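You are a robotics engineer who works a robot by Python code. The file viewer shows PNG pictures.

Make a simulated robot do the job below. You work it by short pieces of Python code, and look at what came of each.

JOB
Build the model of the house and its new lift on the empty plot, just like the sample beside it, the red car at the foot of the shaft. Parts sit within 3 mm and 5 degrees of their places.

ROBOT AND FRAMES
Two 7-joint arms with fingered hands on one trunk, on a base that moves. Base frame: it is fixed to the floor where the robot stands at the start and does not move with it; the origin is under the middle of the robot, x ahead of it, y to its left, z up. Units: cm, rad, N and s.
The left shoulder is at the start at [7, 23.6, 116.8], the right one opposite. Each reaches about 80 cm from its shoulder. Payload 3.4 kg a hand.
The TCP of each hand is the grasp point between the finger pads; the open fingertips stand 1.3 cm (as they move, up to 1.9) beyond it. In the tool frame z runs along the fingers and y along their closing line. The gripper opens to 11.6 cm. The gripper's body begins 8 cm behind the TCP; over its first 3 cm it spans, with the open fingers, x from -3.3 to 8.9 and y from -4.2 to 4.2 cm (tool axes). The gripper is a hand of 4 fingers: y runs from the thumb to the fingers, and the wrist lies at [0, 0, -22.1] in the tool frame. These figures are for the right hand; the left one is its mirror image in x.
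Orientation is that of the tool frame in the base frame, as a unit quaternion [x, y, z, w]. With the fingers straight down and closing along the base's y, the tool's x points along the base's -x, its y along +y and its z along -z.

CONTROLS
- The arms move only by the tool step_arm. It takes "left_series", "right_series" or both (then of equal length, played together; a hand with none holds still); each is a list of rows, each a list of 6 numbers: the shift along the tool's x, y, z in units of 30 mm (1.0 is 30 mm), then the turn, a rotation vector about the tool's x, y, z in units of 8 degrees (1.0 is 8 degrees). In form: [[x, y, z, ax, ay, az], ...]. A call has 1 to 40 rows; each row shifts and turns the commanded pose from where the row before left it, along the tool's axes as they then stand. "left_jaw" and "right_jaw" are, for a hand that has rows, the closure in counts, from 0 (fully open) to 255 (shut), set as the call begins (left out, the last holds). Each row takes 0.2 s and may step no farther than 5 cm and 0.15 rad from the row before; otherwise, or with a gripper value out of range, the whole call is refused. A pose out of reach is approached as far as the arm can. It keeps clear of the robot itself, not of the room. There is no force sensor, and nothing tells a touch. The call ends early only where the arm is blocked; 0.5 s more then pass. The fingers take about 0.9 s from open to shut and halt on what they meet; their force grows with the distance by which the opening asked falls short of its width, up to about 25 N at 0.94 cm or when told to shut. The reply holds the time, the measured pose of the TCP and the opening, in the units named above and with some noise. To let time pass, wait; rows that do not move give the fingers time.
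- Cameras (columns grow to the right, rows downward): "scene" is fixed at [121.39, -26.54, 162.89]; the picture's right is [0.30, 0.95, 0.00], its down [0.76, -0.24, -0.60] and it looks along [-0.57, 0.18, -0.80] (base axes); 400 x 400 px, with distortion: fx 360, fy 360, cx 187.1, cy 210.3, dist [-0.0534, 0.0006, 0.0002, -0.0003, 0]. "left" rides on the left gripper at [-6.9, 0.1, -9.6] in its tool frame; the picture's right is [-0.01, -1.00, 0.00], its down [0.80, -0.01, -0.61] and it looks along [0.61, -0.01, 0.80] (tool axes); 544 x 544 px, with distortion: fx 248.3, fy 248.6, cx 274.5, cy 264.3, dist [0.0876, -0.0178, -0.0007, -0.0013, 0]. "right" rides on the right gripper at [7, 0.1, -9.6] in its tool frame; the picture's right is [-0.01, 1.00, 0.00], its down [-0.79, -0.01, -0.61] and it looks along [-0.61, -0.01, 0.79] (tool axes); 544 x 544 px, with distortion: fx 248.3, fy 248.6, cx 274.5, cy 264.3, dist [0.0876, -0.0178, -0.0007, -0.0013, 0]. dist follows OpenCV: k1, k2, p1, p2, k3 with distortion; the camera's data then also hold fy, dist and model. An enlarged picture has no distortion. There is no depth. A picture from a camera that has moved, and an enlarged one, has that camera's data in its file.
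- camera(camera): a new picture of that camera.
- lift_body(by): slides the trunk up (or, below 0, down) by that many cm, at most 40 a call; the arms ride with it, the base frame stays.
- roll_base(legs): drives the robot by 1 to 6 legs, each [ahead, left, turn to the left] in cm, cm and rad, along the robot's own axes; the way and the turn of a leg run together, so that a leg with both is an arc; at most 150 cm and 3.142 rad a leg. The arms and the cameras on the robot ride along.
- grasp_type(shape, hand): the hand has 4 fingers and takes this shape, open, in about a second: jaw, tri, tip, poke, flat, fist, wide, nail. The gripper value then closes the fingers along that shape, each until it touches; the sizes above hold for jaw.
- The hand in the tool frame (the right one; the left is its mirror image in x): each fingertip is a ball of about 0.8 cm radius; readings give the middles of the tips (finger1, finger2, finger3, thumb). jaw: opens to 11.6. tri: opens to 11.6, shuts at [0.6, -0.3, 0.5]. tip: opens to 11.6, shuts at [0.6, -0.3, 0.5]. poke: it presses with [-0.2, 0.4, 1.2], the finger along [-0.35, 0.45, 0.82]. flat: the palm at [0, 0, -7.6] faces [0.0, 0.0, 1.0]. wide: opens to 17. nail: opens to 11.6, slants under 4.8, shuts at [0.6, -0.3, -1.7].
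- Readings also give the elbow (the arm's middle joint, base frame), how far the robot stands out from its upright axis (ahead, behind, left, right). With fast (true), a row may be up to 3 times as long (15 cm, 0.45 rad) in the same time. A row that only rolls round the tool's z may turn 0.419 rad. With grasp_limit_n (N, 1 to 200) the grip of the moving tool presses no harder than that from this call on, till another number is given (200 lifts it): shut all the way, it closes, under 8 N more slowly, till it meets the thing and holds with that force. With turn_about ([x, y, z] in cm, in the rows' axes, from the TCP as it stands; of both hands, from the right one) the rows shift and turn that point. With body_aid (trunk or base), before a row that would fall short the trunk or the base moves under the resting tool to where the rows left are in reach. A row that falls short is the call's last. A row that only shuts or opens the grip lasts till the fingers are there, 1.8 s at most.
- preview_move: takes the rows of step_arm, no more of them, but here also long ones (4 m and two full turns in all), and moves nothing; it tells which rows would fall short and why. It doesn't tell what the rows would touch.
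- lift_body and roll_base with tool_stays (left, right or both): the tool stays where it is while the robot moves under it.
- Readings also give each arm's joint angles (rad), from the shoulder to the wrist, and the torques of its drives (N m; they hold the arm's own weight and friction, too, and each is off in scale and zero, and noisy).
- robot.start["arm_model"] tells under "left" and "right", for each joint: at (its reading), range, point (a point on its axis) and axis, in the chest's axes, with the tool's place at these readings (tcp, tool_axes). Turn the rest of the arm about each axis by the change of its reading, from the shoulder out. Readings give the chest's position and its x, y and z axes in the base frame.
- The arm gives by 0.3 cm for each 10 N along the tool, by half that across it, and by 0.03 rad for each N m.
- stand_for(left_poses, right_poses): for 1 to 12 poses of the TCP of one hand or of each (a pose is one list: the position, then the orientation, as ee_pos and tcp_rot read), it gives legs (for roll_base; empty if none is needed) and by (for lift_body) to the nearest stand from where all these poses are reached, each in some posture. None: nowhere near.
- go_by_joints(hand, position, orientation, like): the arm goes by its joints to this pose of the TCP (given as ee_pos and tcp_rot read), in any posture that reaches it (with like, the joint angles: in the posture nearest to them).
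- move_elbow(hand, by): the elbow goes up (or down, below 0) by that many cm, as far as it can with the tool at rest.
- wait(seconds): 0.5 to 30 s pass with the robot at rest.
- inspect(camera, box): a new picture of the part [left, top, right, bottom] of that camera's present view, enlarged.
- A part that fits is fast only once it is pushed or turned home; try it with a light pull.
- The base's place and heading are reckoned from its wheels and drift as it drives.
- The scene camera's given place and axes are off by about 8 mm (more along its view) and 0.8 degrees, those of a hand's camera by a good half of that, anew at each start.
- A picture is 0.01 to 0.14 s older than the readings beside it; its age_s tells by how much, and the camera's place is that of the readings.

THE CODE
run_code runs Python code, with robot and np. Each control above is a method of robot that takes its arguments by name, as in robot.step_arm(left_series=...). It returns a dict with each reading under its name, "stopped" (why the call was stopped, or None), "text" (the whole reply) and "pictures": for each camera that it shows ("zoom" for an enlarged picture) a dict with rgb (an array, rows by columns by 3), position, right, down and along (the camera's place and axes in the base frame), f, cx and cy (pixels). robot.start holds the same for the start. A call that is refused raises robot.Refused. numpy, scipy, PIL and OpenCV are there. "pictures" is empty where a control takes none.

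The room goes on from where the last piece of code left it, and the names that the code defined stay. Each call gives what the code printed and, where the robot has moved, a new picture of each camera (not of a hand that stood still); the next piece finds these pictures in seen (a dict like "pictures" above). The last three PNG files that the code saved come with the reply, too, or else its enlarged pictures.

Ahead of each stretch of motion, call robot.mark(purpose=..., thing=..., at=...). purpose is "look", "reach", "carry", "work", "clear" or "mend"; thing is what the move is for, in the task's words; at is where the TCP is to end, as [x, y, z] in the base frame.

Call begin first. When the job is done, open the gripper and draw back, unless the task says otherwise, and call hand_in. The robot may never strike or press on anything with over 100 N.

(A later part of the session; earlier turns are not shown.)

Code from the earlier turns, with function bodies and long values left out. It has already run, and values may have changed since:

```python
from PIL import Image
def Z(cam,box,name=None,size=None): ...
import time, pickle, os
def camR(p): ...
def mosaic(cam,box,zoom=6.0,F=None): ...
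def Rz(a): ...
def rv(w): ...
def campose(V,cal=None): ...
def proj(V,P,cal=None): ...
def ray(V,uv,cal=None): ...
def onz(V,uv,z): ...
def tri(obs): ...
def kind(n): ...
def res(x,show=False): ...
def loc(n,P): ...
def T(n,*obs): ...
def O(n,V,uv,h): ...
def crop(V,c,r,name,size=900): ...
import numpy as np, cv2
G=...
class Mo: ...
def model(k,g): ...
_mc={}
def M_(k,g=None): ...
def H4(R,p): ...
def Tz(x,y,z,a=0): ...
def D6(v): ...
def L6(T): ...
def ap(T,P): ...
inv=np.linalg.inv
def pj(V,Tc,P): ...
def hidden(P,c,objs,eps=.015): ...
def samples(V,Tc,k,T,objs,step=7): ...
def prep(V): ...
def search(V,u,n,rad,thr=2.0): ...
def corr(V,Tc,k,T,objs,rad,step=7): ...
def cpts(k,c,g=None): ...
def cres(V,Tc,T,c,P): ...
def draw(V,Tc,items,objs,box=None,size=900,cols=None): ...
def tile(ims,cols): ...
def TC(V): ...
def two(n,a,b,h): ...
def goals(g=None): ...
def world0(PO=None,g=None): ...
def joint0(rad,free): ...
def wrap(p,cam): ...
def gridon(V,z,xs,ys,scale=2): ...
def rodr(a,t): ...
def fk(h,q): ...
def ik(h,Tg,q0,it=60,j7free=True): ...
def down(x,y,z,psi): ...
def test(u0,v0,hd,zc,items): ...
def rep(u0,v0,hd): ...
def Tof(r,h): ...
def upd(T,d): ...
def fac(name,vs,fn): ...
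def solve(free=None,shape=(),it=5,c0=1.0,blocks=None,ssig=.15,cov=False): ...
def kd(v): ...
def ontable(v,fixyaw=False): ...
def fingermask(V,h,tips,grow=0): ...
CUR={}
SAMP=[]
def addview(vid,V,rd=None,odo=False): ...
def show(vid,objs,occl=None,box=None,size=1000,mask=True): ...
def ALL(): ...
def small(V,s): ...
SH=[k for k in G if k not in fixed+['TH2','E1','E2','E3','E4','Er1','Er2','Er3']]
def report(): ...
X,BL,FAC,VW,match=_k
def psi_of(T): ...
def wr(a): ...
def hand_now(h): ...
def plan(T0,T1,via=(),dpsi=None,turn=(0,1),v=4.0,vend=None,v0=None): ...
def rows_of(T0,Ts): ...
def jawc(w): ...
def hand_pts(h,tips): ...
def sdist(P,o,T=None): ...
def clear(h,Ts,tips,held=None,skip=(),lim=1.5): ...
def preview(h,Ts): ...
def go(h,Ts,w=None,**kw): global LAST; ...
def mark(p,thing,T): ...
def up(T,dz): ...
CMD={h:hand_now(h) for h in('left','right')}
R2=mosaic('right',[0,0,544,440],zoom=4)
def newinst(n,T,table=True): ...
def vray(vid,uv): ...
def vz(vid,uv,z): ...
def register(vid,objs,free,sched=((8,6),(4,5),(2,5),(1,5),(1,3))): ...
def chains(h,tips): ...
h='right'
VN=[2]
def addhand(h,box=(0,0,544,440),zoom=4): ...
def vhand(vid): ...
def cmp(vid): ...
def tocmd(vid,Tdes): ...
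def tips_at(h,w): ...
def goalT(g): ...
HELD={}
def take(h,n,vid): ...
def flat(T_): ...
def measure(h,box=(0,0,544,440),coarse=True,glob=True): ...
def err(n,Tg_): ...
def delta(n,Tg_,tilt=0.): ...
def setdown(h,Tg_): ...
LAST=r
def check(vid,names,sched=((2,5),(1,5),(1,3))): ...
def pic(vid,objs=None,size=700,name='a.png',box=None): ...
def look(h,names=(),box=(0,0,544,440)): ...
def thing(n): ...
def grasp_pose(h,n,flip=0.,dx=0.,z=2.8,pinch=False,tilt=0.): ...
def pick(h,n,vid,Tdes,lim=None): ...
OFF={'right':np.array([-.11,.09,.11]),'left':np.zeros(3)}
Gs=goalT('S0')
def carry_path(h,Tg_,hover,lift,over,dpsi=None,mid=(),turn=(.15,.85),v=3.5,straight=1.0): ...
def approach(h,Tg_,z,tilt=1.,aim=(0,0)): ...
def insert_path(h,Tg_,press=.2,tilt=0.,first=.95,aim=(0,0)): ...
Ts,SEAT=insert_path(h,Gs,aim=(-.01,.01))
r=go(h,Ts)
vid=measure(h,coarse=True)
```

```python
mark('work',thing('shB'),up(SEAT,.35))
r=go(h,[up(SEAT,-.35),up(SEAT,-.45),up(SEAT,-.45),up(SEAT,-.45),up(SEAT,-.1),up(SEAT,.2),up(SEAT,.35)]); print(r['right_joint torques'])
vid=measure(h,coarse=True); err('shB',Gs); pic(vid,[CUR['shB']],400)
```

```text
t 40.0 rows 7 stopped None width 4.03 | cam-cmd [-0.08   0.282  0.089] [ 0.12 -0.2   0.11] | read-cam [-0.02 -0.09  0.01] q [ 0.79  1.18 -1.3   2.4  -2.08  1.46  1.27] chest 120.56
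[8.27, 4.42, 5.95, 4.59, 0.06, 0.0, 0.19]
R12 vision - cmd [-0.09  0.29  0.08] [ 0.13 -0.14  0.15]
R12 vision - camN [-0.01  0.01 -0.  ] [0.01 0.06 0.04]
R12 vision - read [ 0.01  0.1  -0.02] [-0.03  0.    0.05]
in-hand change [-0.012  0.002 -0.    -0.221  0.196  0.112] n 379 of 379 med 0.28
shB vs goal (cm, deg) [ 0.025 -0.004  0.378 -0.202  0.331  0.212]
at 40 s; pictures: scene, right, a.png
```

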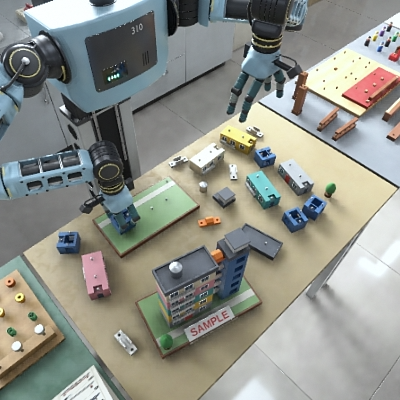

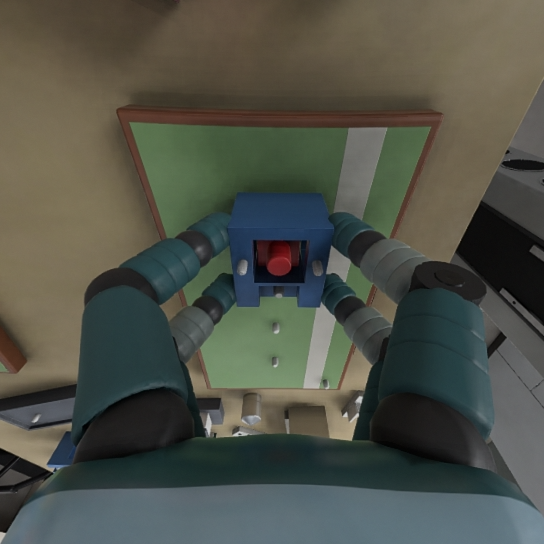

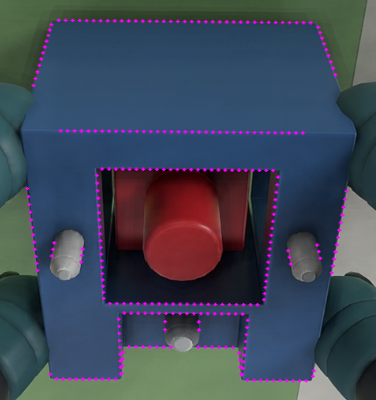

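```python
def release(h,w,rise=3.2,back=None):
    n=HELD[h][0]; T0=CMD[h].copy()
    Ts=[T0,T0,up(T0,.25),up(T0,1.0),up(T0,(1+rise)/2+.2),up(T0,rise)]
    print('release',clear(h,Ts[2:],tips_at(h,w),lim=.6))
    mark('clear',thing(n),Ts[-1]); setdown(h,None); return go(h,Ts,w=w)
def reach_path(h,Tdes,dz,w,via=None,dpsi=None,turn=(.05,.9),lift=2.5,over=3.5):
    T1=up(Tdes,dz); T1[:3,3]-=OFF[h]
    via=[CMD[h][:3,3]+[0,0,lift],*(via or []),T1[:3,3]+[0,0,over]]
    Ts=plan(CMD[h],T1,via=via,dpsi=dpsi,turn=turn,vend=1.2)
    print(len(Ts),'psi',np.degrees(psi_of(T1)).round(1),T1[:3,3],clear(h,Ts,tips_at(h,w),lim=2.5),clear(h,Ts[:4],LAST[h+'_fingertips'],lim=1.5),preview(h,Ts).split('\n'+h+' fingertips')[0])
    return Ts
mark('carry',thing('shB'),up(SEAT,-.1)); go(h,[up(SEAT,.15),up(SEAT,-.1)])
X[newinst('shB',Gs,table=False)]=Gs.copy()
release(h,6.0); OFF['right']=np.array([-.08,.25,.08])
vid=look('right',['shB']); err('shB',Gs)
GP=grasp_pose(h,'b4',flip=np.pi,z=1.35,pinch=True,tilt=np.radians(8))
Ts=reach_path(h,GP,3.6,3.0,via=[[80,-35,90]]); pic(vid,[CUR['shB']],300)
```

```text
t 41.0 rows 2 stopped None width 4.03 | cam-cmd [-0.111  0.241  0.159] [ 0.11 -0.21  0.13] | read-cam [ 0.08 -0.09 -0.01] q [ 0.84  1.18 -1.35  2.4  -2.08  1.44  1.28] chest 120.15
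release {'table': 3.49, 'other hand': 24.5}
t 43.4 rows 6 stopped None width 6.02 | cam-cmd [-0.013  0.33   0.063] [ 0.15 -0.19  0.04] | read-cam [-0.08 -0.27  0.06] q [ 0.89  1.21 -1.29  2.45 -1.99  1.5   1.29] chest 120.15
R13 vision - cmd [-0.08  0.31  0.12] [ 0.15 -0.2   0.13]
R13 vision - camN [-0.06 -0.02  0.06] [ 0.01 -0.01  0.09]
R13 vision - read [0.01 0.25 0.  ] [-0.03  0.1   0.02]
shB@6 moved [ 0.022  0.014 -0.024  0.18  -0.036 -0.118] 393 of 395 med 0.33
shB vs goal (cm, deg) [ 0.022  0.014 -0.024  0.18  -0.036 -0.118]
17 psi -153.1 [ 96.988 -32.81   85.699] {'shB@6': (1.66, 0), 'b4@0': (2.25, 16), 'car@5': (2.16, 0), 'table': 4.02, 'other hand': 24.6} {'table': 6.98, 'other hand': 24.6} every row is in reach
at 43 s; pictures: scene, right, a.png
```

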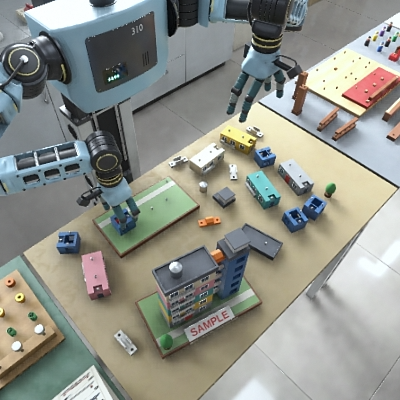

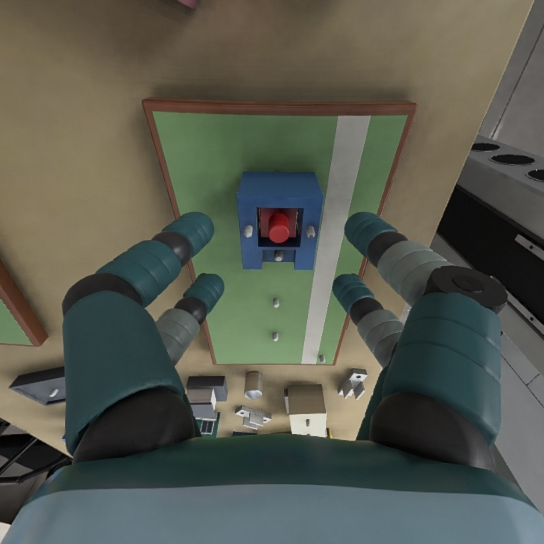

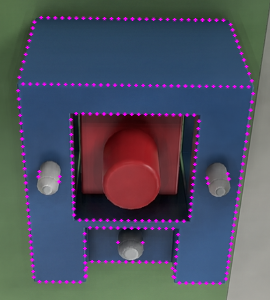

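```python
Vs=wrap(Z('scene',[30,310,150,400]),'scene'); Vs['var']='scene'; VW['S3']=Vs
Image.fromarray(Vs['rgb']).resize((800,int(800*Vs['rgb'].shape[0]/Vs['rgb'].shape[1]))).save('a.png'); print(Vs['rgb'].shape)
def vtri(obs):
    A=np.zeros((3,3));b=np.zeros(3)
    for vid_,uv in obs:
        p,d=vray(vid_,uv); d=d/np.linalg.norm(d); M=np.eye(3)-np.outer(d,d); A+=M;b+=M@p
    return np.linalg.solve(A,b)
sc=R2['rgb'].shape[1]/1400
print('card foot',vtri([('R0',(342,1288)),('R2',np.array([203,835])*sc)]))
Image.fromarray(cv2.resize(VW['R13']['rgb'],None,fx=.35,fy=.35,interpolation=cv2.INTER_AREA)).save('b.png')
p,d=vray('S3',(0,0)); 
for z in(80,90,100,110): 
    T_=X['scene']; dd=T_[:3,:3]@[(95-187.1)/360*1.014,(365-210.3)/360*1.014,1]; print(z,T_[:3,3]+dd*(z-T_[2,3])/dd[2])
```

```text
(400, 400, 3)
card foot [ 97.41  -40.893  80.892]
80 [ 97.996 -40.969  80.   ]
90 [100.959 -39.313  90.   ]
100 [103.922 -37.658 100.   ]
110 [106.885 -36.003 110.   ]
at 43 s; pictures: a.png, b.png
```

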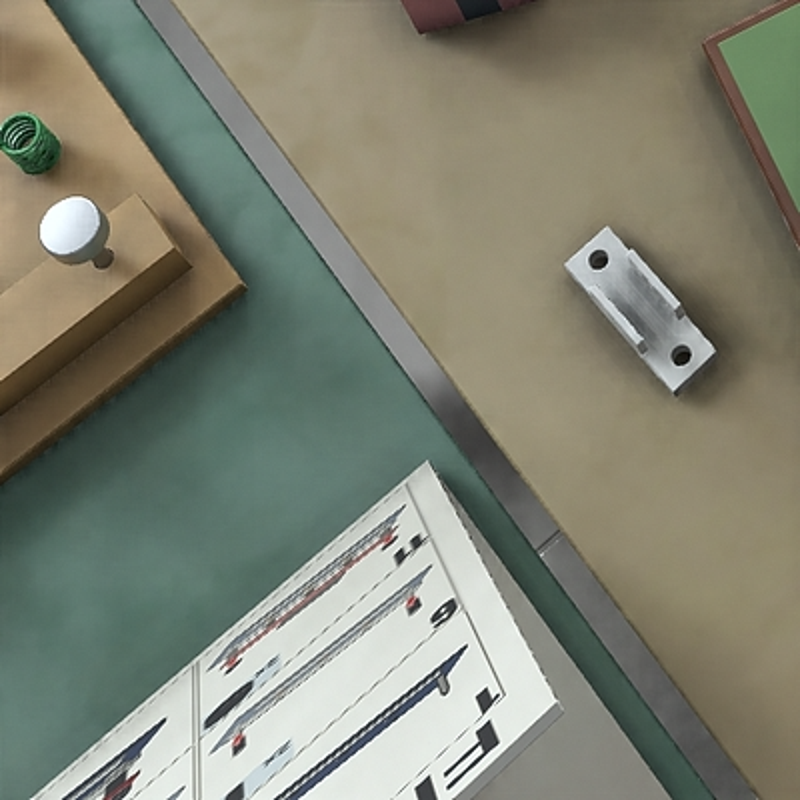

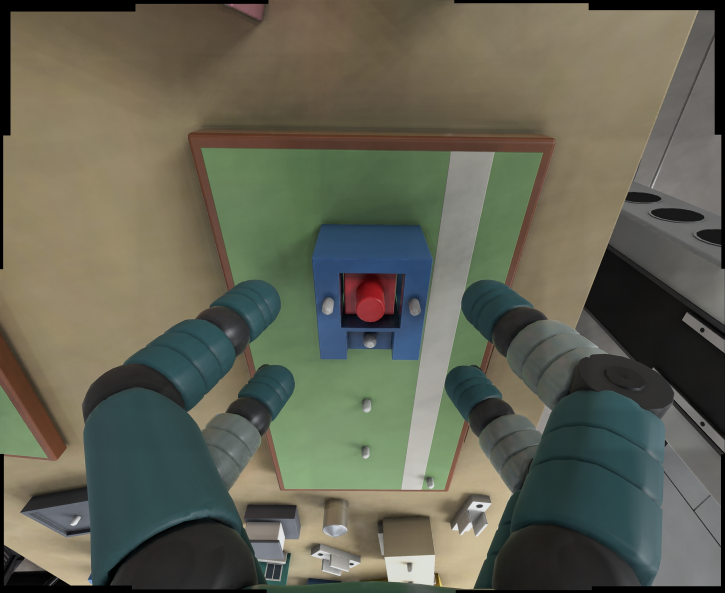

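```python
def cardgap(h,Ts,w):
    P,R=hand_pts(h,tips_at(h,w)); W=np.vstack([ap(T_,P) for T_ in Ts]); RR=np.tile(R,len(Ts)); q=W@Rz(np.radians(25))
    m=(q[:,0]+RR>71+np.clip((q[:,2]-RR-81)*.3,0,8))&(q[:,2]-RR<103); return (q[m,1]-RR[m]).min()+78.2 if m.any() else 99
g_=cardgap(h,Ts,3.0); print('card gap',g_); assert g_>1.2
mark('reach',thing('b4'),Ts[-1]); go(h,Ts,w=3.0)
vidR=look('right',['b4']); pic(vidR,[CUR['b4']],400)
h='left'; CMD[h][:3,3]+=np.array([.12,-.02,0])
GPL=grasp_pose(h,'grey',flip=np.pi,dx=-.5,z=2.7)
TsL=reach_path(h,GPL,4.0,6.4,lift=-3,over=7)
```

```text
card gap 1.9459370640815905
t 47.2 rows 17 stopped None width 2.89 | cam-cmd [ 0.062  0.171 -0.   ] [-0.13  0.16  0.08] | read-cam [-0.07  0.1   0.08] q [ 1.06  0.92 -1.16  1.23 -1.89  1.33  1.8 ] chest 120.07
R14 vision - cmd [-0.14  0.28  0.05] [0.01 0.14 0.16]
R14 vision - camN [-0.2   0.11  0.05] [ 0.15 -0.02  0.08]
R14 vision - read [-0.13  0.01 -0.03] [0.18 0.09 0.04]
b4@0 moved [ 0.002 -0.003  0.009 -0.001  0.004  0.005] 284 of 286 med 0.68
12 psi -172.4 [62.535 25.838 87.278] {'grey@0': (2.48, 11), 'table': 5.85, 'other hand': 44.0} {'table': 21.89, 'other hand': 42.1} every row is in reach
at 47 s; pictures: scene, right, a.png
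```

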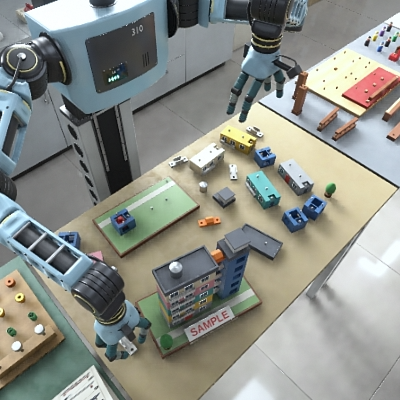

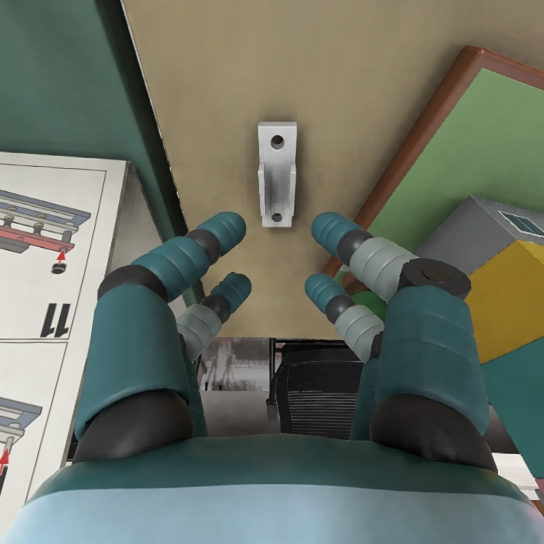

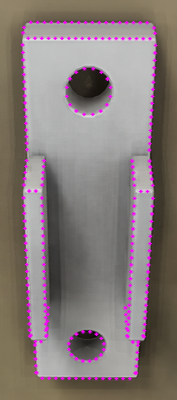

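```python
mark('reach',thing('grey'),TsL[-1]); go(h,TsL,w=6.4)
vid=look('left',['grey'])
def refit_shape(keys=None,views=None,it=3):
    for v in views or []:
        V=VW[v]; os_=[k[1] for k in BL if k[0]==v]; match(v,os_,3,os_)
    return solve(shape=keys or SH,it=it,cov=True)
t0=time.time(); sd=refit_shape(views=[vidR,vid]); print(time.time()-t0); print({k:round(float(G[k]),3) for k in SH}); print(X['table'][2,3],L6(X['cal:left']),L6(X['cal:right'])); cmp(vid)
pic(vid,[CUR['grey']],500)
```

```text
t 50.6 rows 12 stopped None width 6.44 | cam-cmd [-0.02   0.019  0.   ] [-0.1  -0.03 -0.22] | read-cam [-0.09  0.11  0.03] q [ 1.27  0.95 -1.49  1.57 -1.75  1.4  -1.25] chest 120.31
L15 vision - cmd [ 0.01 -0.26  0.09] [-0.16  0.06 -0.06]
L15 vision - camN [ 0.03 -0.28  0.09] [-0.06  0.09  0.17]
L15 vision - read [ 0.12 -0.4   0.05] [-0.04 -0.05 -0.02]
grey@0 moved [-0.025  0.029 -0.015 -0.003 -0.012  0.049] 355 of 355 med 0.59
3.969479560852051
{'L': 10.94, 'W': 4.956, 'H': 3.762, 'nx': 3.873, 'nw': 1.055, 'nd': 0.796, 'p1': -3.582, 'p2': 1.601, 'p3': 4.688, 'pr': 0.295, 'ph': 0.681, 'SL': 4.963, 'SW': 4.569, 'hc': 0.597, 'hw': 1.283, 'snx': -0.891, 'sp': 1.746, 'spr': 0.217, 'sp3': -1.693, 'sph': 0.744, 'wx': 1.051, 'wz0': 1.102, 'wz1': 3.079, 'PL': 25.926, 'PW': 13.941, 'PH': 1.599, 'hx': -3.502, 'sx': 7.491, 'tx': -11.261, 'ty': -5.474, 'ry0': -4.98, 'ry1': -3.202, 'BL': 6.062, 'BW': 1.929, 'BT': 0.719, 'bh': 2.292, 'bhr': 0.338, 'RL': 2.654, 'RH': 1.965, 'RT': 0.275, 'OL': 2.068, 'OH1': 1.611, 'OH2': 2.122, 'CW': 2.176, 'CH': 2.957, 'CKr': 0.598, 'CKH': 4.35, 'FL': 11.543, 'FW': 5.551, 'FH': 1.573, 'Fr': 0.376, 'Fz': 0.957, 'Fp': -2.009, 'MH': 1.374, 'Mc': 0.61, 'Mw': 1.663, 'Mr': 1.93, 'MH2': 3.275, 'MH3': 3.275, 'TR': 1.187, 'TH': 2.587, 'ER': 1.078, 'EH': 0.916}
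80.02518720412517 [-0.25  -0.419 -0.579 -0.002  0.003  0.002] [-0.224 -0.413 -0.522 -0.002  0.    -0.011]
L15 vision - cmd [-0.01 -0.08  0.06] [-0.12  0.06 -0.09]
L15 vision - camN [ 0.01 -0.1   0.06] [-0.01  0.09  0.13]
L15 vision - read [ 0.09 -0.22  0.03] [ 0.01 -0.04 -0.06]
at 51 s; pictures: scene, left, a.png
```

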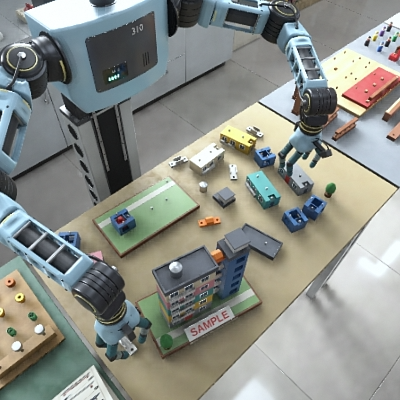

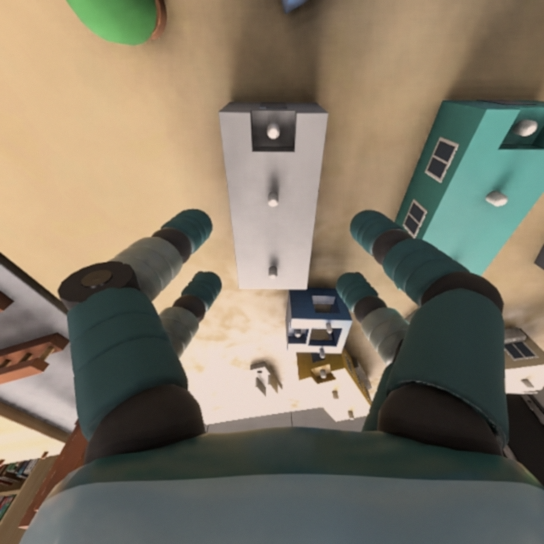

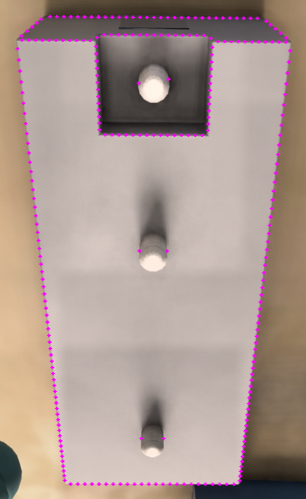

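```python
def setoff(h,vid): OFF[h]=vhand(vid)[:3,3]-VW[vid]['cmd'][:3,3]
setoff(h,vid)
pick(h,'grey',vid,grasp_pose(h,'grey',flip=np.pi,dx=-.5,z=2.7))
Gs=goalT('H0'); Ts=carry_path(h,Gs,1.25,lift=7.5,over=5,mid=[[62,8,90.5]],turn=(.12,.8),v=4)
def safe(h,Ts,m=.3):
    c=clear(h,Ts,LAST[h+'_fingertips'],held=(CUR[HELD[h][0]],HELD[h][1]) if h in HELD else None,lim=2)
    assert min(v[0] if isinstance(v,tuple) else v for v in c.values())>m,c
    t=preview(h,Ts); assert t.startswith('every row is in reach'),t
safe(h,Ts)
mark('carry',thing('grey'),Ts[-1]); go(h,Ts)
vid=measure(h); err('grey',Gs); pic(vid,[CUR['grey'],CUR['shB']],600)
```

```text
{'grey@0': (0.58, 4), 'table': 1.72, 'other hand': 55.8}
t 52.0 rows 5 stopped None width 6.44 | cam-cmd [-0.034 -0.085  0.022] [-0.15  0.16 -0.27] | read-cam [-0.03  0.09  0.09] q [ 1.2   0.91 -1.52  1.5  -1.78  1.32 -1.27] chest 120.31
t 53.5 rows 1 stopped None width 4.42 | cam-cmd [-0.044 -0.102 -0.028] [-0.14  0.17 -0.29] | read-cam [-0.03  0.09  0.09] q [ 1.2   0.91 -1.52  1.5  -1.78  1.32 -1.27] chest 120.31
[[-1.9, 3.15, 0.42], [1.93, 3.01, 0.59], [1.81, -2.88, 0.43], [-1.92, -2.84, 0.4]]
20 psi 110.9 [ 60.489 -16.339  85.987] {'held-plot@0': (1.21, 19), 'table': 1.82, 'other hand': 23.5} every row is in reach
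t 58.6 rows 20 stopped None width 4.43 | cam-cmd [-0.263 -0.046  0.087] [-0.05  0.13 -0.14] | read-cam [-0.05  0.   -0.04] q [ 1.25  0.04 -1.7   1.76 -1.91  1.49 -1.47] chest 120.43
L16 vision - cmd [-0.18  0.03  0.11] [-0.01  0.14 -0.05]
L16 vision - camN [0.08 0.08 0.02] [0.04 0.01 0.08]
L16 vision - read [0.13 0.07 0.06] [-0.13  0.11  0.07]
in-hand change [ 0.114  0.077  0.001 -0.338 -0.318  0.521] n 399 of 399 med 0.77
grey vs goal (cm, deg) [-0.056 -0.047  1.295 -0.476 -0.278  0.469]
at 59 s; pictures: scene, left, a.png
```

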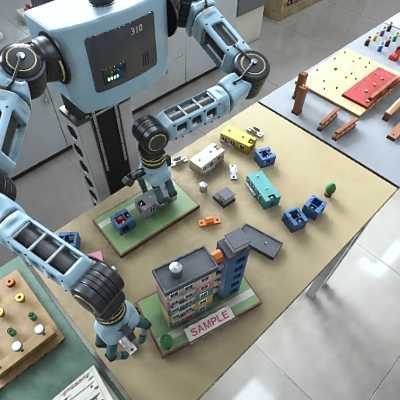

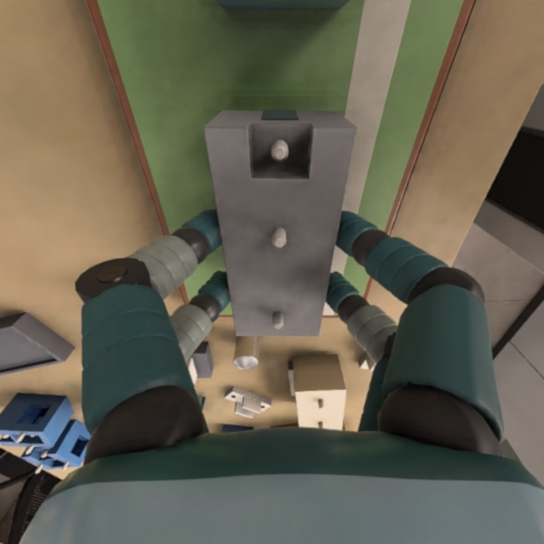

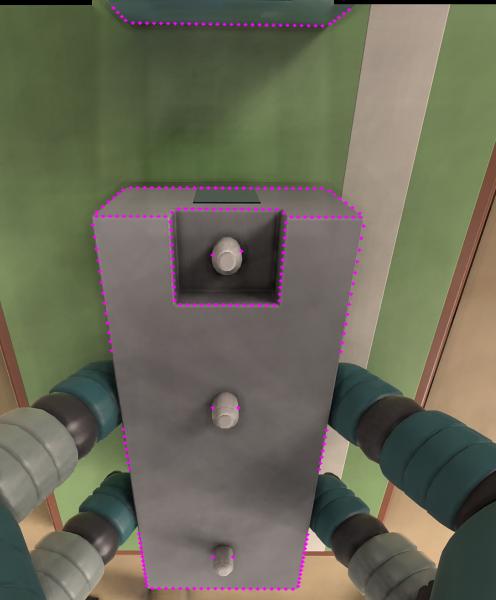

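```python
def place(h,Tg_,press=.15,tilt=1.,first=.9,aim=(0,0),size=300):
    n=HELD[h][0]; Ts,S_=insert_path(h,Tg_,press=press,tilt=tilt,first=first,aim=aim); mark('carry',thing(n),Ts[-1]); r=go(h,Ts)
    vid=measure(h); e=err(n,Tg_); pic(vid,[CUR[n]],size); return vid,e,S_
vid,e,SEAT=place(h,Gs,aim=(.01,.01))
```

```text
t 60.3 rows 7 stopped None width 4.43 | cam-cmd [-0.172 -0.161  0.178] [-0.15  0.05 -0.05] | read-cam [0.01 0.31 0.06] q [ 1.24  0.03 -1.73  1.73 -1.94  1.47 -1.48] chest 120.43
L17 vision - cmd [-0.13 -0.01  0.24] [-0.04  0.12 -0.05]
L17 vision - camN [0.04 0.15 0.06] [ 0.11  0.07 -0.01]
L17 vision - read [ 0.03 -0.16  0.  ] [-0.1   0.    0.01]
in-hand change [ 0.003 -0.004  0.008 -0.097 -0.042  0.026] n 399 of 399 med 0.44
grey vs goal (cm, deg) [ 0.068  0.034 -0.008 -0.088 -0.073  0.023]
at 60 s; pictures: scene, left, a.png
```

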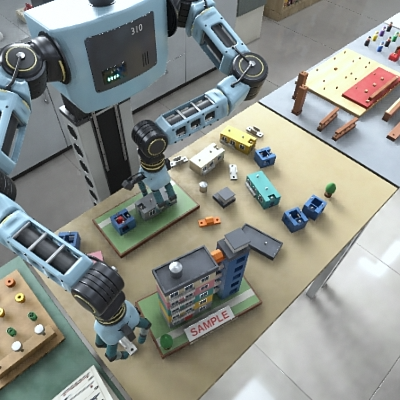

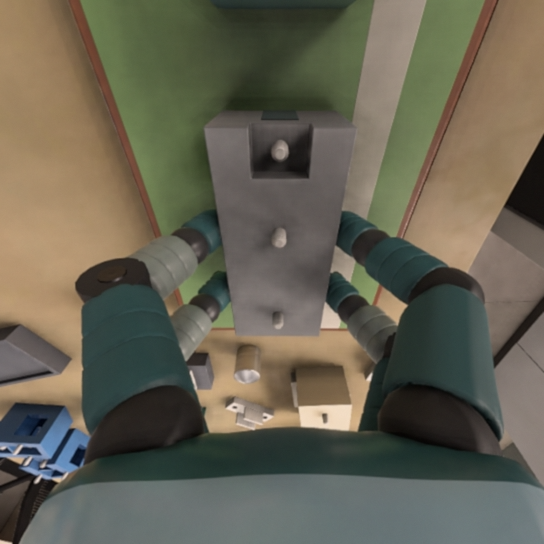

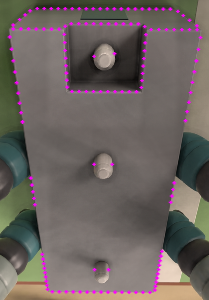

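```python
release(h,6.4); vid=look('left',['grey']); err('grey',Gs); setoff(h,vid)
# tree outline: unwrap the picture onto the plane through the tree's axis
def side(vid_,o,size=420):
    V=VW[vid_]; Tc=X[V['var']]; c=X[o][:3,3]; d=Tc[:3,3]-c; e=np.cross([0,0,1],d); e/=np.linalg.norm(e)
    xs=np.linspace(-2.2,2.2,int(size*4.4/7.5)); zs=np.linspace(6.5,-1,size); P=c+xs[None,:,None]*e+zs[:,None,None]*np.array([0,0,1.])
    u=pj(V,Tc,P).astype(np.float32); im=cv2.remap(V['rgb'],u[...,0],u[...,1],cv2.INTER_CUBIC)
    for z in range(0,7): y=int((6.5-z)/7.5*size); cv2.line(im,(0,y),(12,y),(255,255,0),1); cv2.putText(im,str(z),(14,y+4),0,.4,(255,255,0))
    print(vid_,'elev',np.degrees(np.arcsin((d[2]-3)/np.linalg.norm(d-[0,0,3]))).round(0)); return im
Image.fromarray(np.hstack([side('R2','s_tree',600),side('R0','s_tree',600),side('S0','tree@0',600)])).save('a.png')
```

```text
release {'table': 3.25, 'other hand': 23.4}
t 62.8 rows 6 stopped None width 6.37 | cam-cmd [-0.214 -0.028  0.078] [-0.13  0.02 -0.06] | read-cam [ 0.12 -0.05  0.05] q [ 1.29  0.04 -1.68  1.78 -1.88  1.52 -1.46] chest 120.43
L18 vision - cmd [-0.14 -0.03  0.06] [-0.06  0.04 -0.05]
L18 vision - camN [ 0.08 -0.   -0.02] [0.07 0.02 0.01]
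L18 vision - read [-0.04  0.05 -0.07] [0.   0.11 0.02]
grey@3 moved [-0.102  0.046  0.002  0.725  1.293 -0.045] 312 of 319 med 0.71
grey vs goal (cm, deg) [-0.034  0.08  -0.006  0.637  1.219 -0.023]
R2 elev 26.0
R0 elev 23.0
S0 elev 45.0
at 63 s; pictures: scene, left, a.png
```

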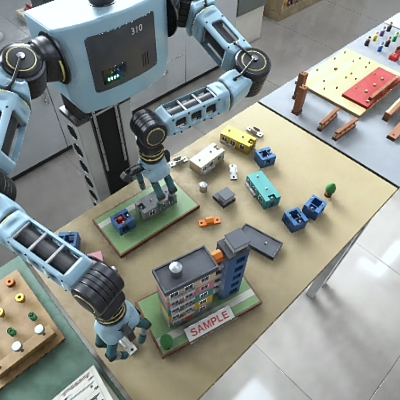

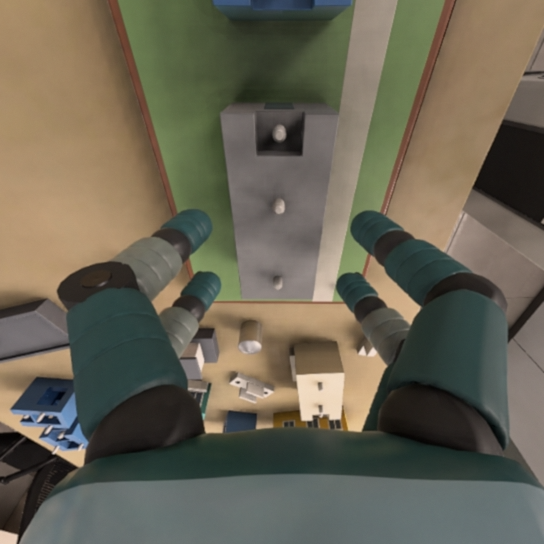

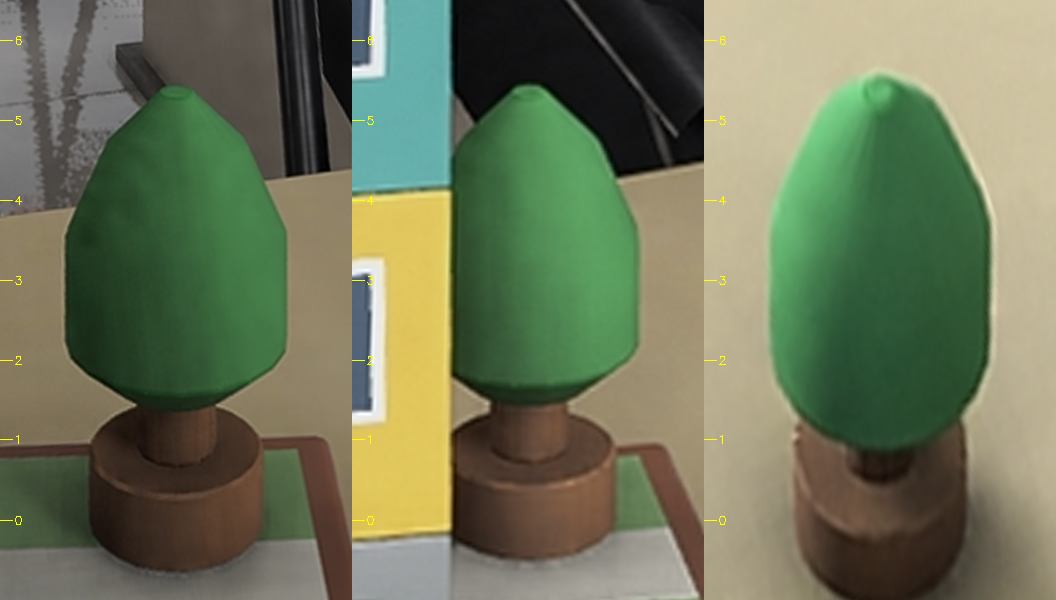

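```python
s_=open('vis.py').read()
s_=s_.replace("pr=[(g['E1'],g['Er1']),(g['E2'],g['Er2']),(g['E3'],g['Er3']),(g['E4'],.2)]","pr=[(g['E1'],g['Er1']),(g['E2'],g['Er2']),(g['E2b'],g['Er2']),(g['E3'],g['Er3']),(g['E4'],.2)]")
s_=s_.replace("m.circ(0,0,g['E2'],g['Er2'],24)","m.circ(0,0,g['E2'],g['Er2'],24); m.circ(0,0,g['E4'],.2,12); m.cone(0,0,g['EH'],.5,g['E1'],.5)")
i0=s_.index('def model(k,g):'); i1=s_.index('_mc={}'); open('vis.py','w').write(s_); exec(s_[i0:i1]); _mc.clear()
G.update(E1=1.6,Er1=.62,E2=2.3,E2b=3.42,Er2=1.39,E3=4.52,Er3=.92,E4=5.33)
def rematch(kinds,rad=4):
    for vid_ in list(VW):
        os_=[k[1] for k in BL if k[0]==vid_]; sel=[o for o in os_ if kd(o) in kinds]
        if sel: match(vid_,sel,rad,os_); [VW[vid_].pop(q,None) for q in('sm','sm2','sm4','sm8')]
rematch(['tree']); TS=['E2','E2b','Er2','E3','Er3','E4']; solve(shape=SH+TS,it=3); rematch(['tree'],3); solve(shape=SH+TS,it=3); print({k:round(G[k],2) for k in TS+['ER','EH']})
for o in SAMP: print(o,L6(inv(X['splot@0'])@X[o])[:3],end='; ')
def setdown(h,Tg_):
    n=HELD.pop(h)[0]; T_=X[CUR[n]]; v=newinst(n,T_,table=False); T0=Tz(*T_[:3,3],psi_of(T_))
    fac('p:'+v,[v],lambda T,T0=T0:L6(inv(T0)@T)/[.1,.1,.1,.002,.002,.02 if n not in('tank','tree') else .002]); return v
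T0=goalT('H0'); fac('p:grey@3',['grey@3'],lambda T,T0=T0:L6(inv(T0)@T)/[.1,.1,.1,.002,.002,.02]); X['grey@3']=X['grey@2'].copy(); check(vid,['grey'],sched=((1,4),(1,3))); err('grey',Gs)
o=X[CUR['tree']]; FT=np.radians(170)-psi_of(o)
GPL=grasp_pose(h,'tree',flip=FT,z=2.9,pinch=True)
Ts=reach_path(h,GPL,3.8,4.0,via=[[63,8,91.5]],lift=3,over=3.5)
Image.fromarray(show('R2',['s_tree'],size=300,mask=False)).save('a.png')
```

```text
{'E2': 2.28, 'E2b': 3.55, 'Er2': 1.39, 'E3': 4.65, 'Er3': 0.91, 'E4': 5.35, 'ER': np.float64(1.09), 'EH': np.float64(0.91)}
s_H0 [-3.5   -0.02   1.614]; s_S0 [ 7.487 -0.025  1.601]; s_B0 [ 3.5   -0.011  4.621]; s_H1 [-3.501 -0.022  5.411]; s_S1 [ 7.486 -0.018  5.414]; s_B1 [ 3.494 -0.01   8.422]; s_H2 [-3.495 -0.014  9.185]; s_S2 [ 7.491 -0.012  9.179]; s_B2 [ 3.466  0.04  12.067]; s_H3 [-3.502 -0.026 13.032]; s_S3 [ 7.49  -0.028 12.958]; s_B3 [ 3.507 -0.025 16.018]; s_H4 [-3.499 -0.03  16.813]; s_S4 [ 7.503 -0.013 16.776]; s_B4 [ 3.555  0.025 19.682]; s_roof [-3.46   0.037 20.467]; s_cap [ 7.554  0.053 20.435]; s_tank [-5.487 -0.017 21.778]; s_tree [-11.277  -5.497   1.628]; s_car [7.955 0.    1.585]; grey vs goal (cm, deg) [ 0.057  0.026 -0.04   0.016 -0.064  0.037]
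17 psi 170.0 [69.244 33.756 87.117] {'grey@3': (1.44, 0), 'tree@0': (1.89, 16), 'table': 5.8, 'other hand': 23.7} {'table': 6.86, 'other hand': 23.7} every row is in reach
at 63 s; pictures: scene, a.png
```

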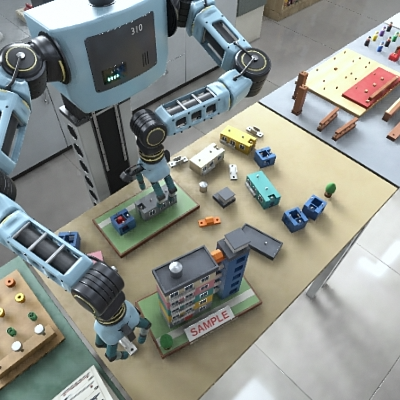

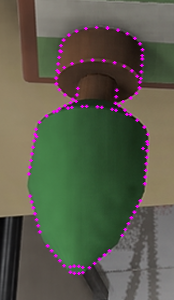

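```python
def goals(g=None):
    g=g or G; P,H=1.6,3.8; o=[]
    for i in range(5):
        o+=[('ground' if i==0 else 'storey',Tz(-3.5,0,P+i*H)),('shaft',Tz(7.495,0,P+i*H)),('bridge' if i<4 else 'obridge',Tz(3.497,0,P+(i+1)*H-.8))]
    o+=[('roof',Tz(-3.5,0,P+5*H)),('cap',Tz(7.495,0,P+5*H)),('tank',Tz(-3.5+g['Fp'],0,P+5*H+g['Fz'])),('tree',Tz(g['tx'],g['ty'],P)),('car',Tz(7.495+g['hc'],0,P))]
    return o
mark('reach','tree',Ts[-1]); go(h,Ts,w=4.0)
vid=look('left',['tree']); setoff(h,vid); pic(vid,[CUR['tree']],400)
```

```text
t 67.4 rows 17 stopped None width 3.8 | cam-cmd [-0.028 -0.071  0.15 ] [ 0.15  0.03 -0.17] | read-cam [ 0.15  0.03 -0.07] q [ 1.32  0.63 -1.47  0.88 -1.7   1.4  -1.94] chest 120.47
L19 vision - cmd [ 0.03 -0.09  0.13] [ 0.12  0.06 -0.09]
L19 vision - camN [ 0.06 -0.02 -0.02] [-0.03  0.03  0.08]
L19 vision - read [-0.09 -0.06  0.04] [-0.1   0.08  0.01]
tree@0 moved [-0.     0.005  0.001  0.003 -0.007  0.052] 94 of 113 med 0.46
at 67 s; pictures: scene, left, a.png
```

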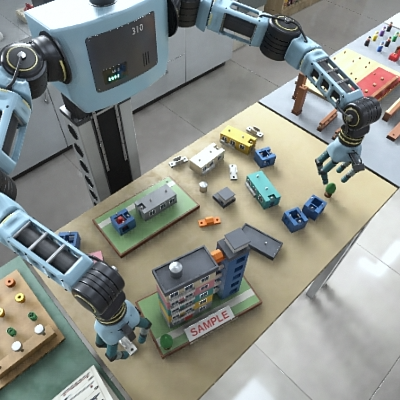

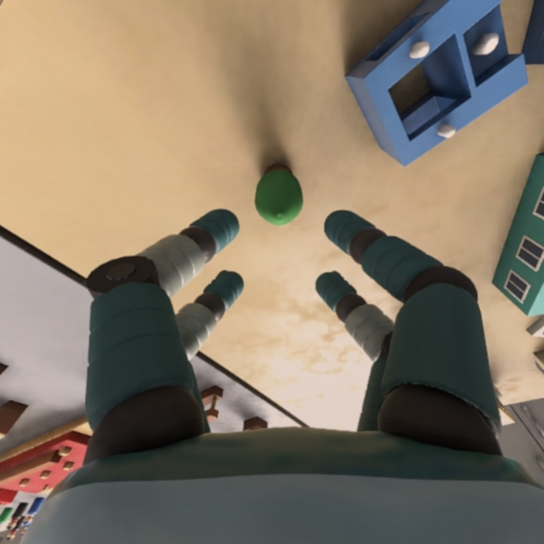

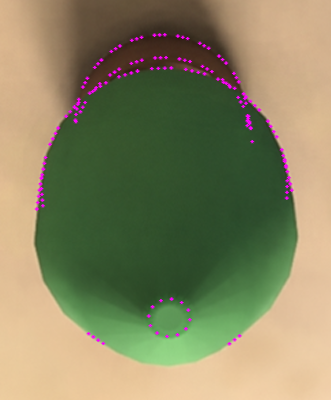

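```python
s_=open('vis.py').read()
s_=s_.replace("m.cone(0,0,g['EH'],.5,g['E1'],.5)","m.cone(0,0,g['EH'],.5,g['E1'],.5); m.circ(0,0,g['E2b'],g['Er2'],24); m.circ(0,0,g['E3'],g['Er3'],24)")
s_=s_.replace("s.cone(x,y,z,r,z+h-.17,r,n=24);","s.cone(x,y,z,r,z+h-.17,r,n=24);")
i0=s_.index('def model(k,g):'); i1=s_.index('_mc={}'); open('vis.py','w').write(s_); exec(s_[i0:i1]); _mc.clear()
pick(h,'tree',vid,grasp_pose(h,'tree',flip=FT,z=2.9,pinch=True))
Gs=goalT('tree'); Gs[:3,:3]=Rz(np.radians(110.8)-FT)
Ts=carry_path(h,Gs,1.25,lift=7,over=4.5,mid=[[60,12,91]],turn=(.12,.8),v=4); safe(h,Ts)
mark('carry','tree',Ts[-1]); go(h,Ts)
vid=measure(h); err('tree',Gs); pic(vid,[CUR['tree']],500)
```

```text
{'tree@0': (0.62, 4), 'table': 1.89, 'other hand': 59.9}
t 68.7 rows 5 stopped None width 3.8 | cam-cmd [-0.02   0.097  0.054] [ 0.19  0.16 -0.21] | read-cam [-0.09 -0.06  0.06] q [ 1.26  0.59 -1.48  0.79 -1.7   1.33 -1.98] chest 120.47
t 70.0 rows 1 stopped None width 1.83 | cam-cmd [-0.028  0.118  0.032] [ 0.21  0.15 -0.2 ] | read-cam [-0.09 -0.07  0.06] q [ 1.26  0.59 -1.48  0.79 -1.7   1.33 -1.98] chest 120.47
[[-1.83, 2.11, 0.51], [1.92, 0.95, 0.53], [1.91, -1.27, 0.53], [-1.91, -2.1, 0.49]]
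20 psi 110.9 [52.041 -9.727 86.105] {'grey@3': (1.87, 19), 'held-plot@0': (0.88, 19), 'table': 2.01, 'other hand': 34.1} every row is in reach
t 75.4 rows 20 stopped None width 1.51 | cam-cmd [-0.169 -0.014  0.054] [-0.12  0.26  0.06] | read-cam [ 0.12 -0.01 -0.15] q [ 1.21  0.38 -1.73  2.2  -2.01  1.54 -1.37] chest 120.39
L20 vision - cmd [-0.08  0.06  0.04] [-0.15  0.17 -0.  ]
L20 vision - camN [ 0.09  0.07 -0.01] [-0.03 -0.1  -0.06]
L20 vision - read [-0.03  0.08  0.14] [-0.07  0.11  0.11]
in-hand change [ 0.229 -0.063  0.194 -1.821  0.531  0.003] n 154 of 244 med 0.47
tree vs goal (cm, deg) [ 0.043 -0.093  1.364 -2.039  0.489 -0.002]
at 75 s; pictures: scene, left, a.png
```

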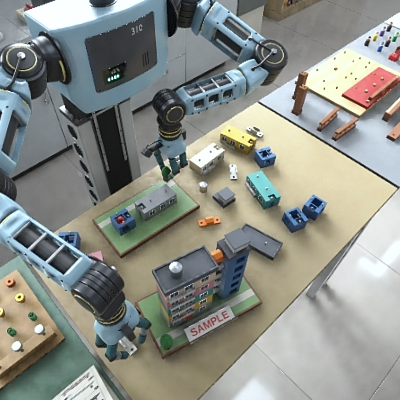

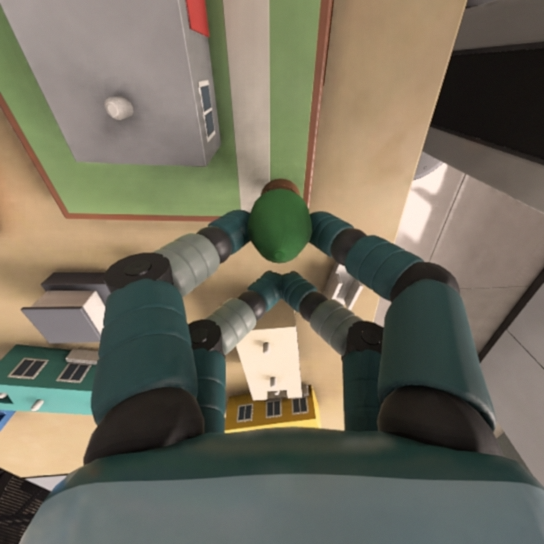

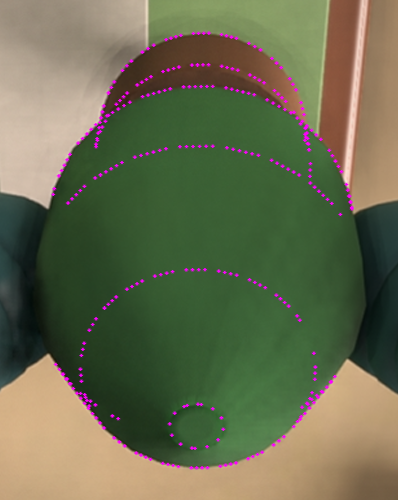

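```python
s_=open('vis.py').read()
s_=s_.replace("    if V.get('mask') is not None:\n        ok[ok]","""    if V.get('sph') is not None and ok.any():
        C,Rr=V['sph']; p=P[ok]; dd=c-p; dd/=np.linalg.norm(dd,axis=1,keepdims=True); w=C[None]-p[:,None]; tt=np.maximum((w*dd[:,None]).sum(2),0)
        ok[ok]&=~(np.linalg.norm(w-tt[...,None]*dd[:,None],axis=2)<Rr[None]).any(1)
    if V.get('mask') is not None:
        ok[ok]""")
i0=s_.index('def samples('); i1=s_.index('def prep('); open('vis.py','w').write(s_); exec(s_[i0:i1])
def robot_spheres():
    C=[];R=[]
    for h_ in('left','right'):
        T_=CMD[h_].copy(); T_[:3,3]+=OFF[h_]
        for ch in chains(h_,LAST[h_+'_fingertips']):
            for (p,r),(p2,r2) in zip(ch,ch[1:]):
                for t in np.linspace(0,1,6): C.append(ap(T_,p+(p2-p)*t)); R.append(r+(r2-r)*t+.1)
        sx=1 if h_=='right' else -1
        for p,r in[((0,0,-10),4.6),((0,0,-13),4.8),((0,0,-17),4.6),((0,0,-22),6),((7*sx,0,-10.5),2.3),((5*sx,0,-12),2.3),((-5*sx,0,-10.5),2.2)]: C.append(ap(T_,p)); R.append(r)
        wv=ap(T_,[0,0,-22]); el=np.array(LAST[h_+'_elbow'])
        for t in np.linspace(0,1,8): C.append(wv+(el-wv)*t); R.append(5.5)
    return np.array(C),np.array(R)
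def rawpix(P):
    T_=X['scene']; q=(P-T_[:3,3])@T_[:3,:3]; x=q[:2]/q[2]; return x*(1-.0534*x@x)*360+[187.1,210.3]
def addscene(P,half=33):
    VN[0]+=1; vid='S'+str(VN[0]); c=rawpix(np.array(P)); V=mosaic('scene',[c[0]-half,c[1]-half,c[0]+half,c[1]+half]); V['var']='scene'; V['sph']=robot_spheres()
    V['mask']=cv2.dilate((V['rgb'].sum(2)==0).astype(np.uint8),np.ones((15,15)))>0; VW[vid]=V; return vid
def withscene(n,vid):
    v=CUR[n]; sv=addscene(X[v][:3,3]+[0,0,1.5]); old=X[v].copy()
    for rad in(4,3):
        match(sv,ALL(),rad,step=5); match(vid,[v],3,ALL()); solve([v],it=4)
    b=BL.get((sv,v)); print('scene adds',(len(b['r']),np.median(np.abs(b['r'])).round(2)) if b else None,'shift',L6(inv(old)@X[v])*[1,1,1,57.3,57.3,57.3]); return sv
sv=withscene('tree',vid); err('tree',Gs); print(L6(inv(goalT('tree'))@X[CUR['tree']])[:3])
Image.fromarray(tile([show(sv,[CUR['tree']],size=500,mask=False),show(vid,[CUR['tree']],size=500,mask=False)],2)).save('a.png')
```

```text
scene adds (56, np.float64(0.31)) shift [ 0.002 -0.006  0.035 -0.06   0.33   0.005]
tree vs goal (cm, deg) [ 0.045 -0.098  1.399 -2.099  0.82  -0.003]
[ 0.056 -0.082  1.407]
at 75 s; pictures: a.png
```

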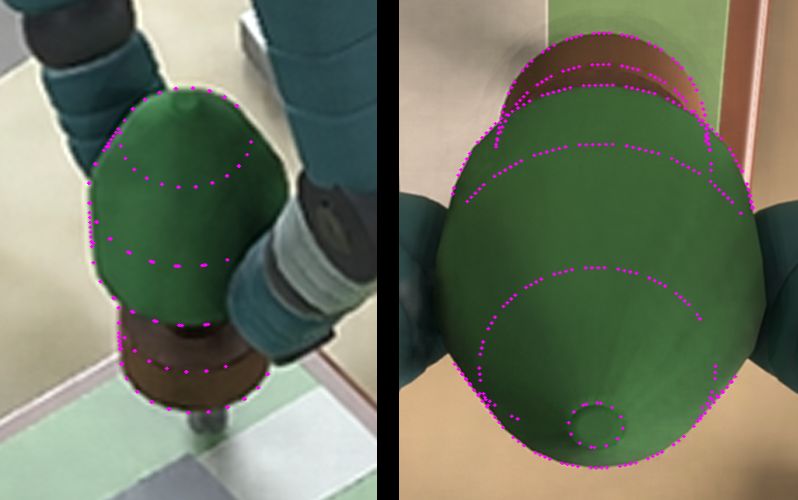

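```python
def place(h,Tg_,press=.15,tilt=1.,first=.9,aim=(0,0),size=300):
    n=HELD[h][0]; Ts,S_=insert_path(h,Tg_,press=press,tilt=tilt,first=first,aim=aim); mark('carry',thing(n),Ts[-1]); r=go(h,Ts)
    vid=measure(h); sv=withscene(n,vid); e=err(n,Tg_)
    Image.fromarray(tile([show(sv,[CUR[n]],size=size,mask=False),show(vid,[CUR[n]],size=size,mask=False)],2)).save('a.png'); return vid,e,S_
HELD[h]=('tree',inv(vhand(vid))@X[CUR['tree']])
vid,e,SEAT=place(h,Gs,press=.12)
```

```text
t 77.1 rows 7 stopped None width 1.51 | cam-cmd [-0.179 -0.004  0.13 ] [-0.14  0.19  0.02] | read-cam [ 0.08  0.04 -0.03] q [ 1.19  0.38 -1.77  2.2  -2.1   1.51 -1.35] chest 120.39
L22 vision - cmd [-0.1  -0.01  0.17] [-0.12  0.23  0.01]
L22 vision - camN [ 0.08 -0.01  0.04] [ 0.01  0.05 -0.  ]
L22 vision - read [ 0.   -0.05  0.07] [-0.07  0.03  0.03]
in-hand change [0.238 0.019 0.718 1.412 4.313 0.003] n 126 of 254 med 1.28
scene adds (58, np.float64(1.25)) shift [-0.028  0.005 -0.156 -0.166 -0.977  0.004]
tree vs goal (cm, deg) [ 0.249 -0.029  0.573  1.201  3.389  0.018]
at 77 s; pictures: scene, left, a.png
```

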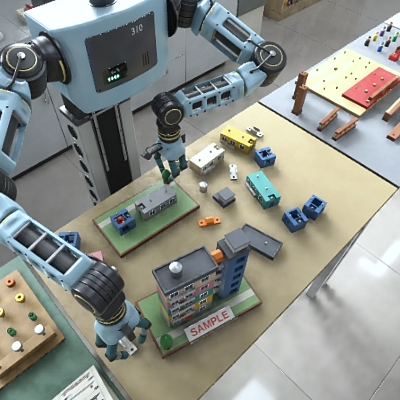

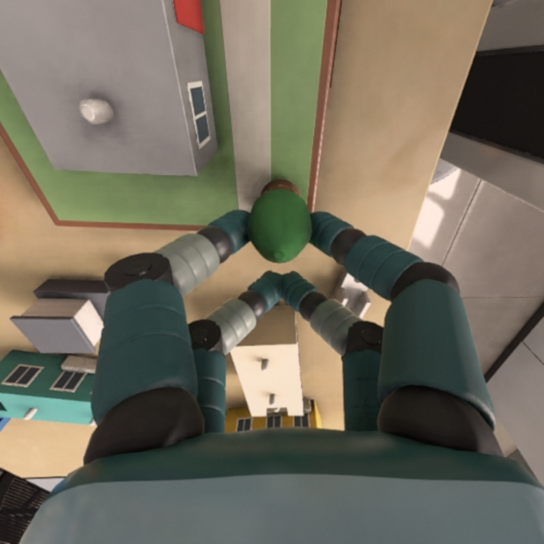

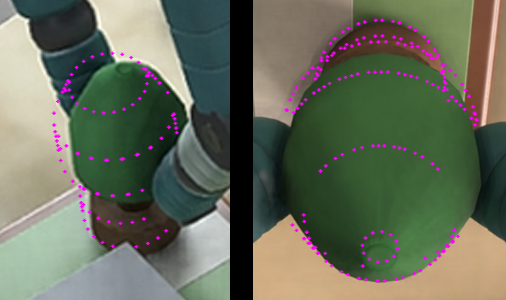

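```python
def score(vid,v):
    b=BL.get((vid,v)); return 0 if not b else float((np.exp(-.5*(b['r']/1.0)**2)).sum()/b['c']['tot'])
def fitheld(vid,v,T0,n):
    best=None
    for sched in(((1,5),(1,3)),((2,6),(2,5),(1,5),(1,3)),((8,5),(4,5),(2,5),(1,5),(1,3))):
        X[v]=T0.copy(); register(vid,[v],[v],sched=sched); sc_=score(vid,v)
        if best is None or sc_>best[0]+.01: best=(sc_,X[v].copy(),BL.get((vid,v)))
    X[v]=best[1]; BL[vid,v]=best[2]; return best[0]
def measure(h,box=(0,0,544,440),coarse=True,glob=True):
    vid=addhand(h,box); n=HELD[h][0]
    v=newinst(n,vhand(vid)@HELD[h][1],table=False)
    stat=[o for o in ALL() if not any(o==CUR[q[0]] for q in HELD.values())]
    register(vid,stat,['cam:'+vid])
    T0=vhand(vid)@HELD[h][1]; fac('p:'+v,[v],lambda T,T0=T0:L6(inv(T0)@T)/[.3,.3,.2,.03,.03,.05 if n not in('tank','tree') else .002])
    sc_=fitheld(vid,v,T0,n); solve(it=2); setoff(h,vid)
    print(vid,'off',OFF[h]); sv=withscene(n,vid)
    rel=inv(vhand(vid))@X[v]; print('in-hand change',L6(inv(HELD[h][1])@rel)*[1,1,1,57.3,57.3,57.3],'score',round(sc_,2),'n',len(BL[vid,v]['r'])); HELD[h]=(n,rel)
    measure.sv=sv; return vid
def duo(vid,objs,size=300): Image.fromarray(tile([show(measure.sv,objs,size=size,mask=False),show(vid,objs,size=size,mask=False)],2)).save('a.png')
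def place(h,Tg_,press=.15,tilt=1.,first=.9,aim=(0,0),size=300):
    n=HELD[h][0]; Ts,S_=insert_path(h,Tg_,press=press,tilt=tilt,first=first,aim=aim); mark('carry',thing(n),Ts[-1]); r=go(h,Ts)
    vid=measure(h); e=err(n,Tg_); duo(vid,[CUR[n]],size); return vid,e,S_
v=CUR['tree']; T0=vhand(vid)@inv(vhand('L20'))@X['tree@1']; BL.pop(('S23',v),None)
fac('p:'+v,[v],lambda T,T0=T0:L6(inv(T0)@T)/[.3,.3,.2,.03,.03,.002]); print(fitheld(vid,v,T0,'tree')); measure.sv=withscene('tree',vid); err('tree',Gs); duo(vid,[v],400)
```

```text
0.5004955147792407
scene adds (55, np.float64(0.34)) shift [-0.006 -0.002  0.025  0.009  0.354 -0.   ]
tree vs goal (cm, deg) [ 0.033 -0.042  0.011  0.103  0.35   0.021]
at 77 s; pictures: a.png
```

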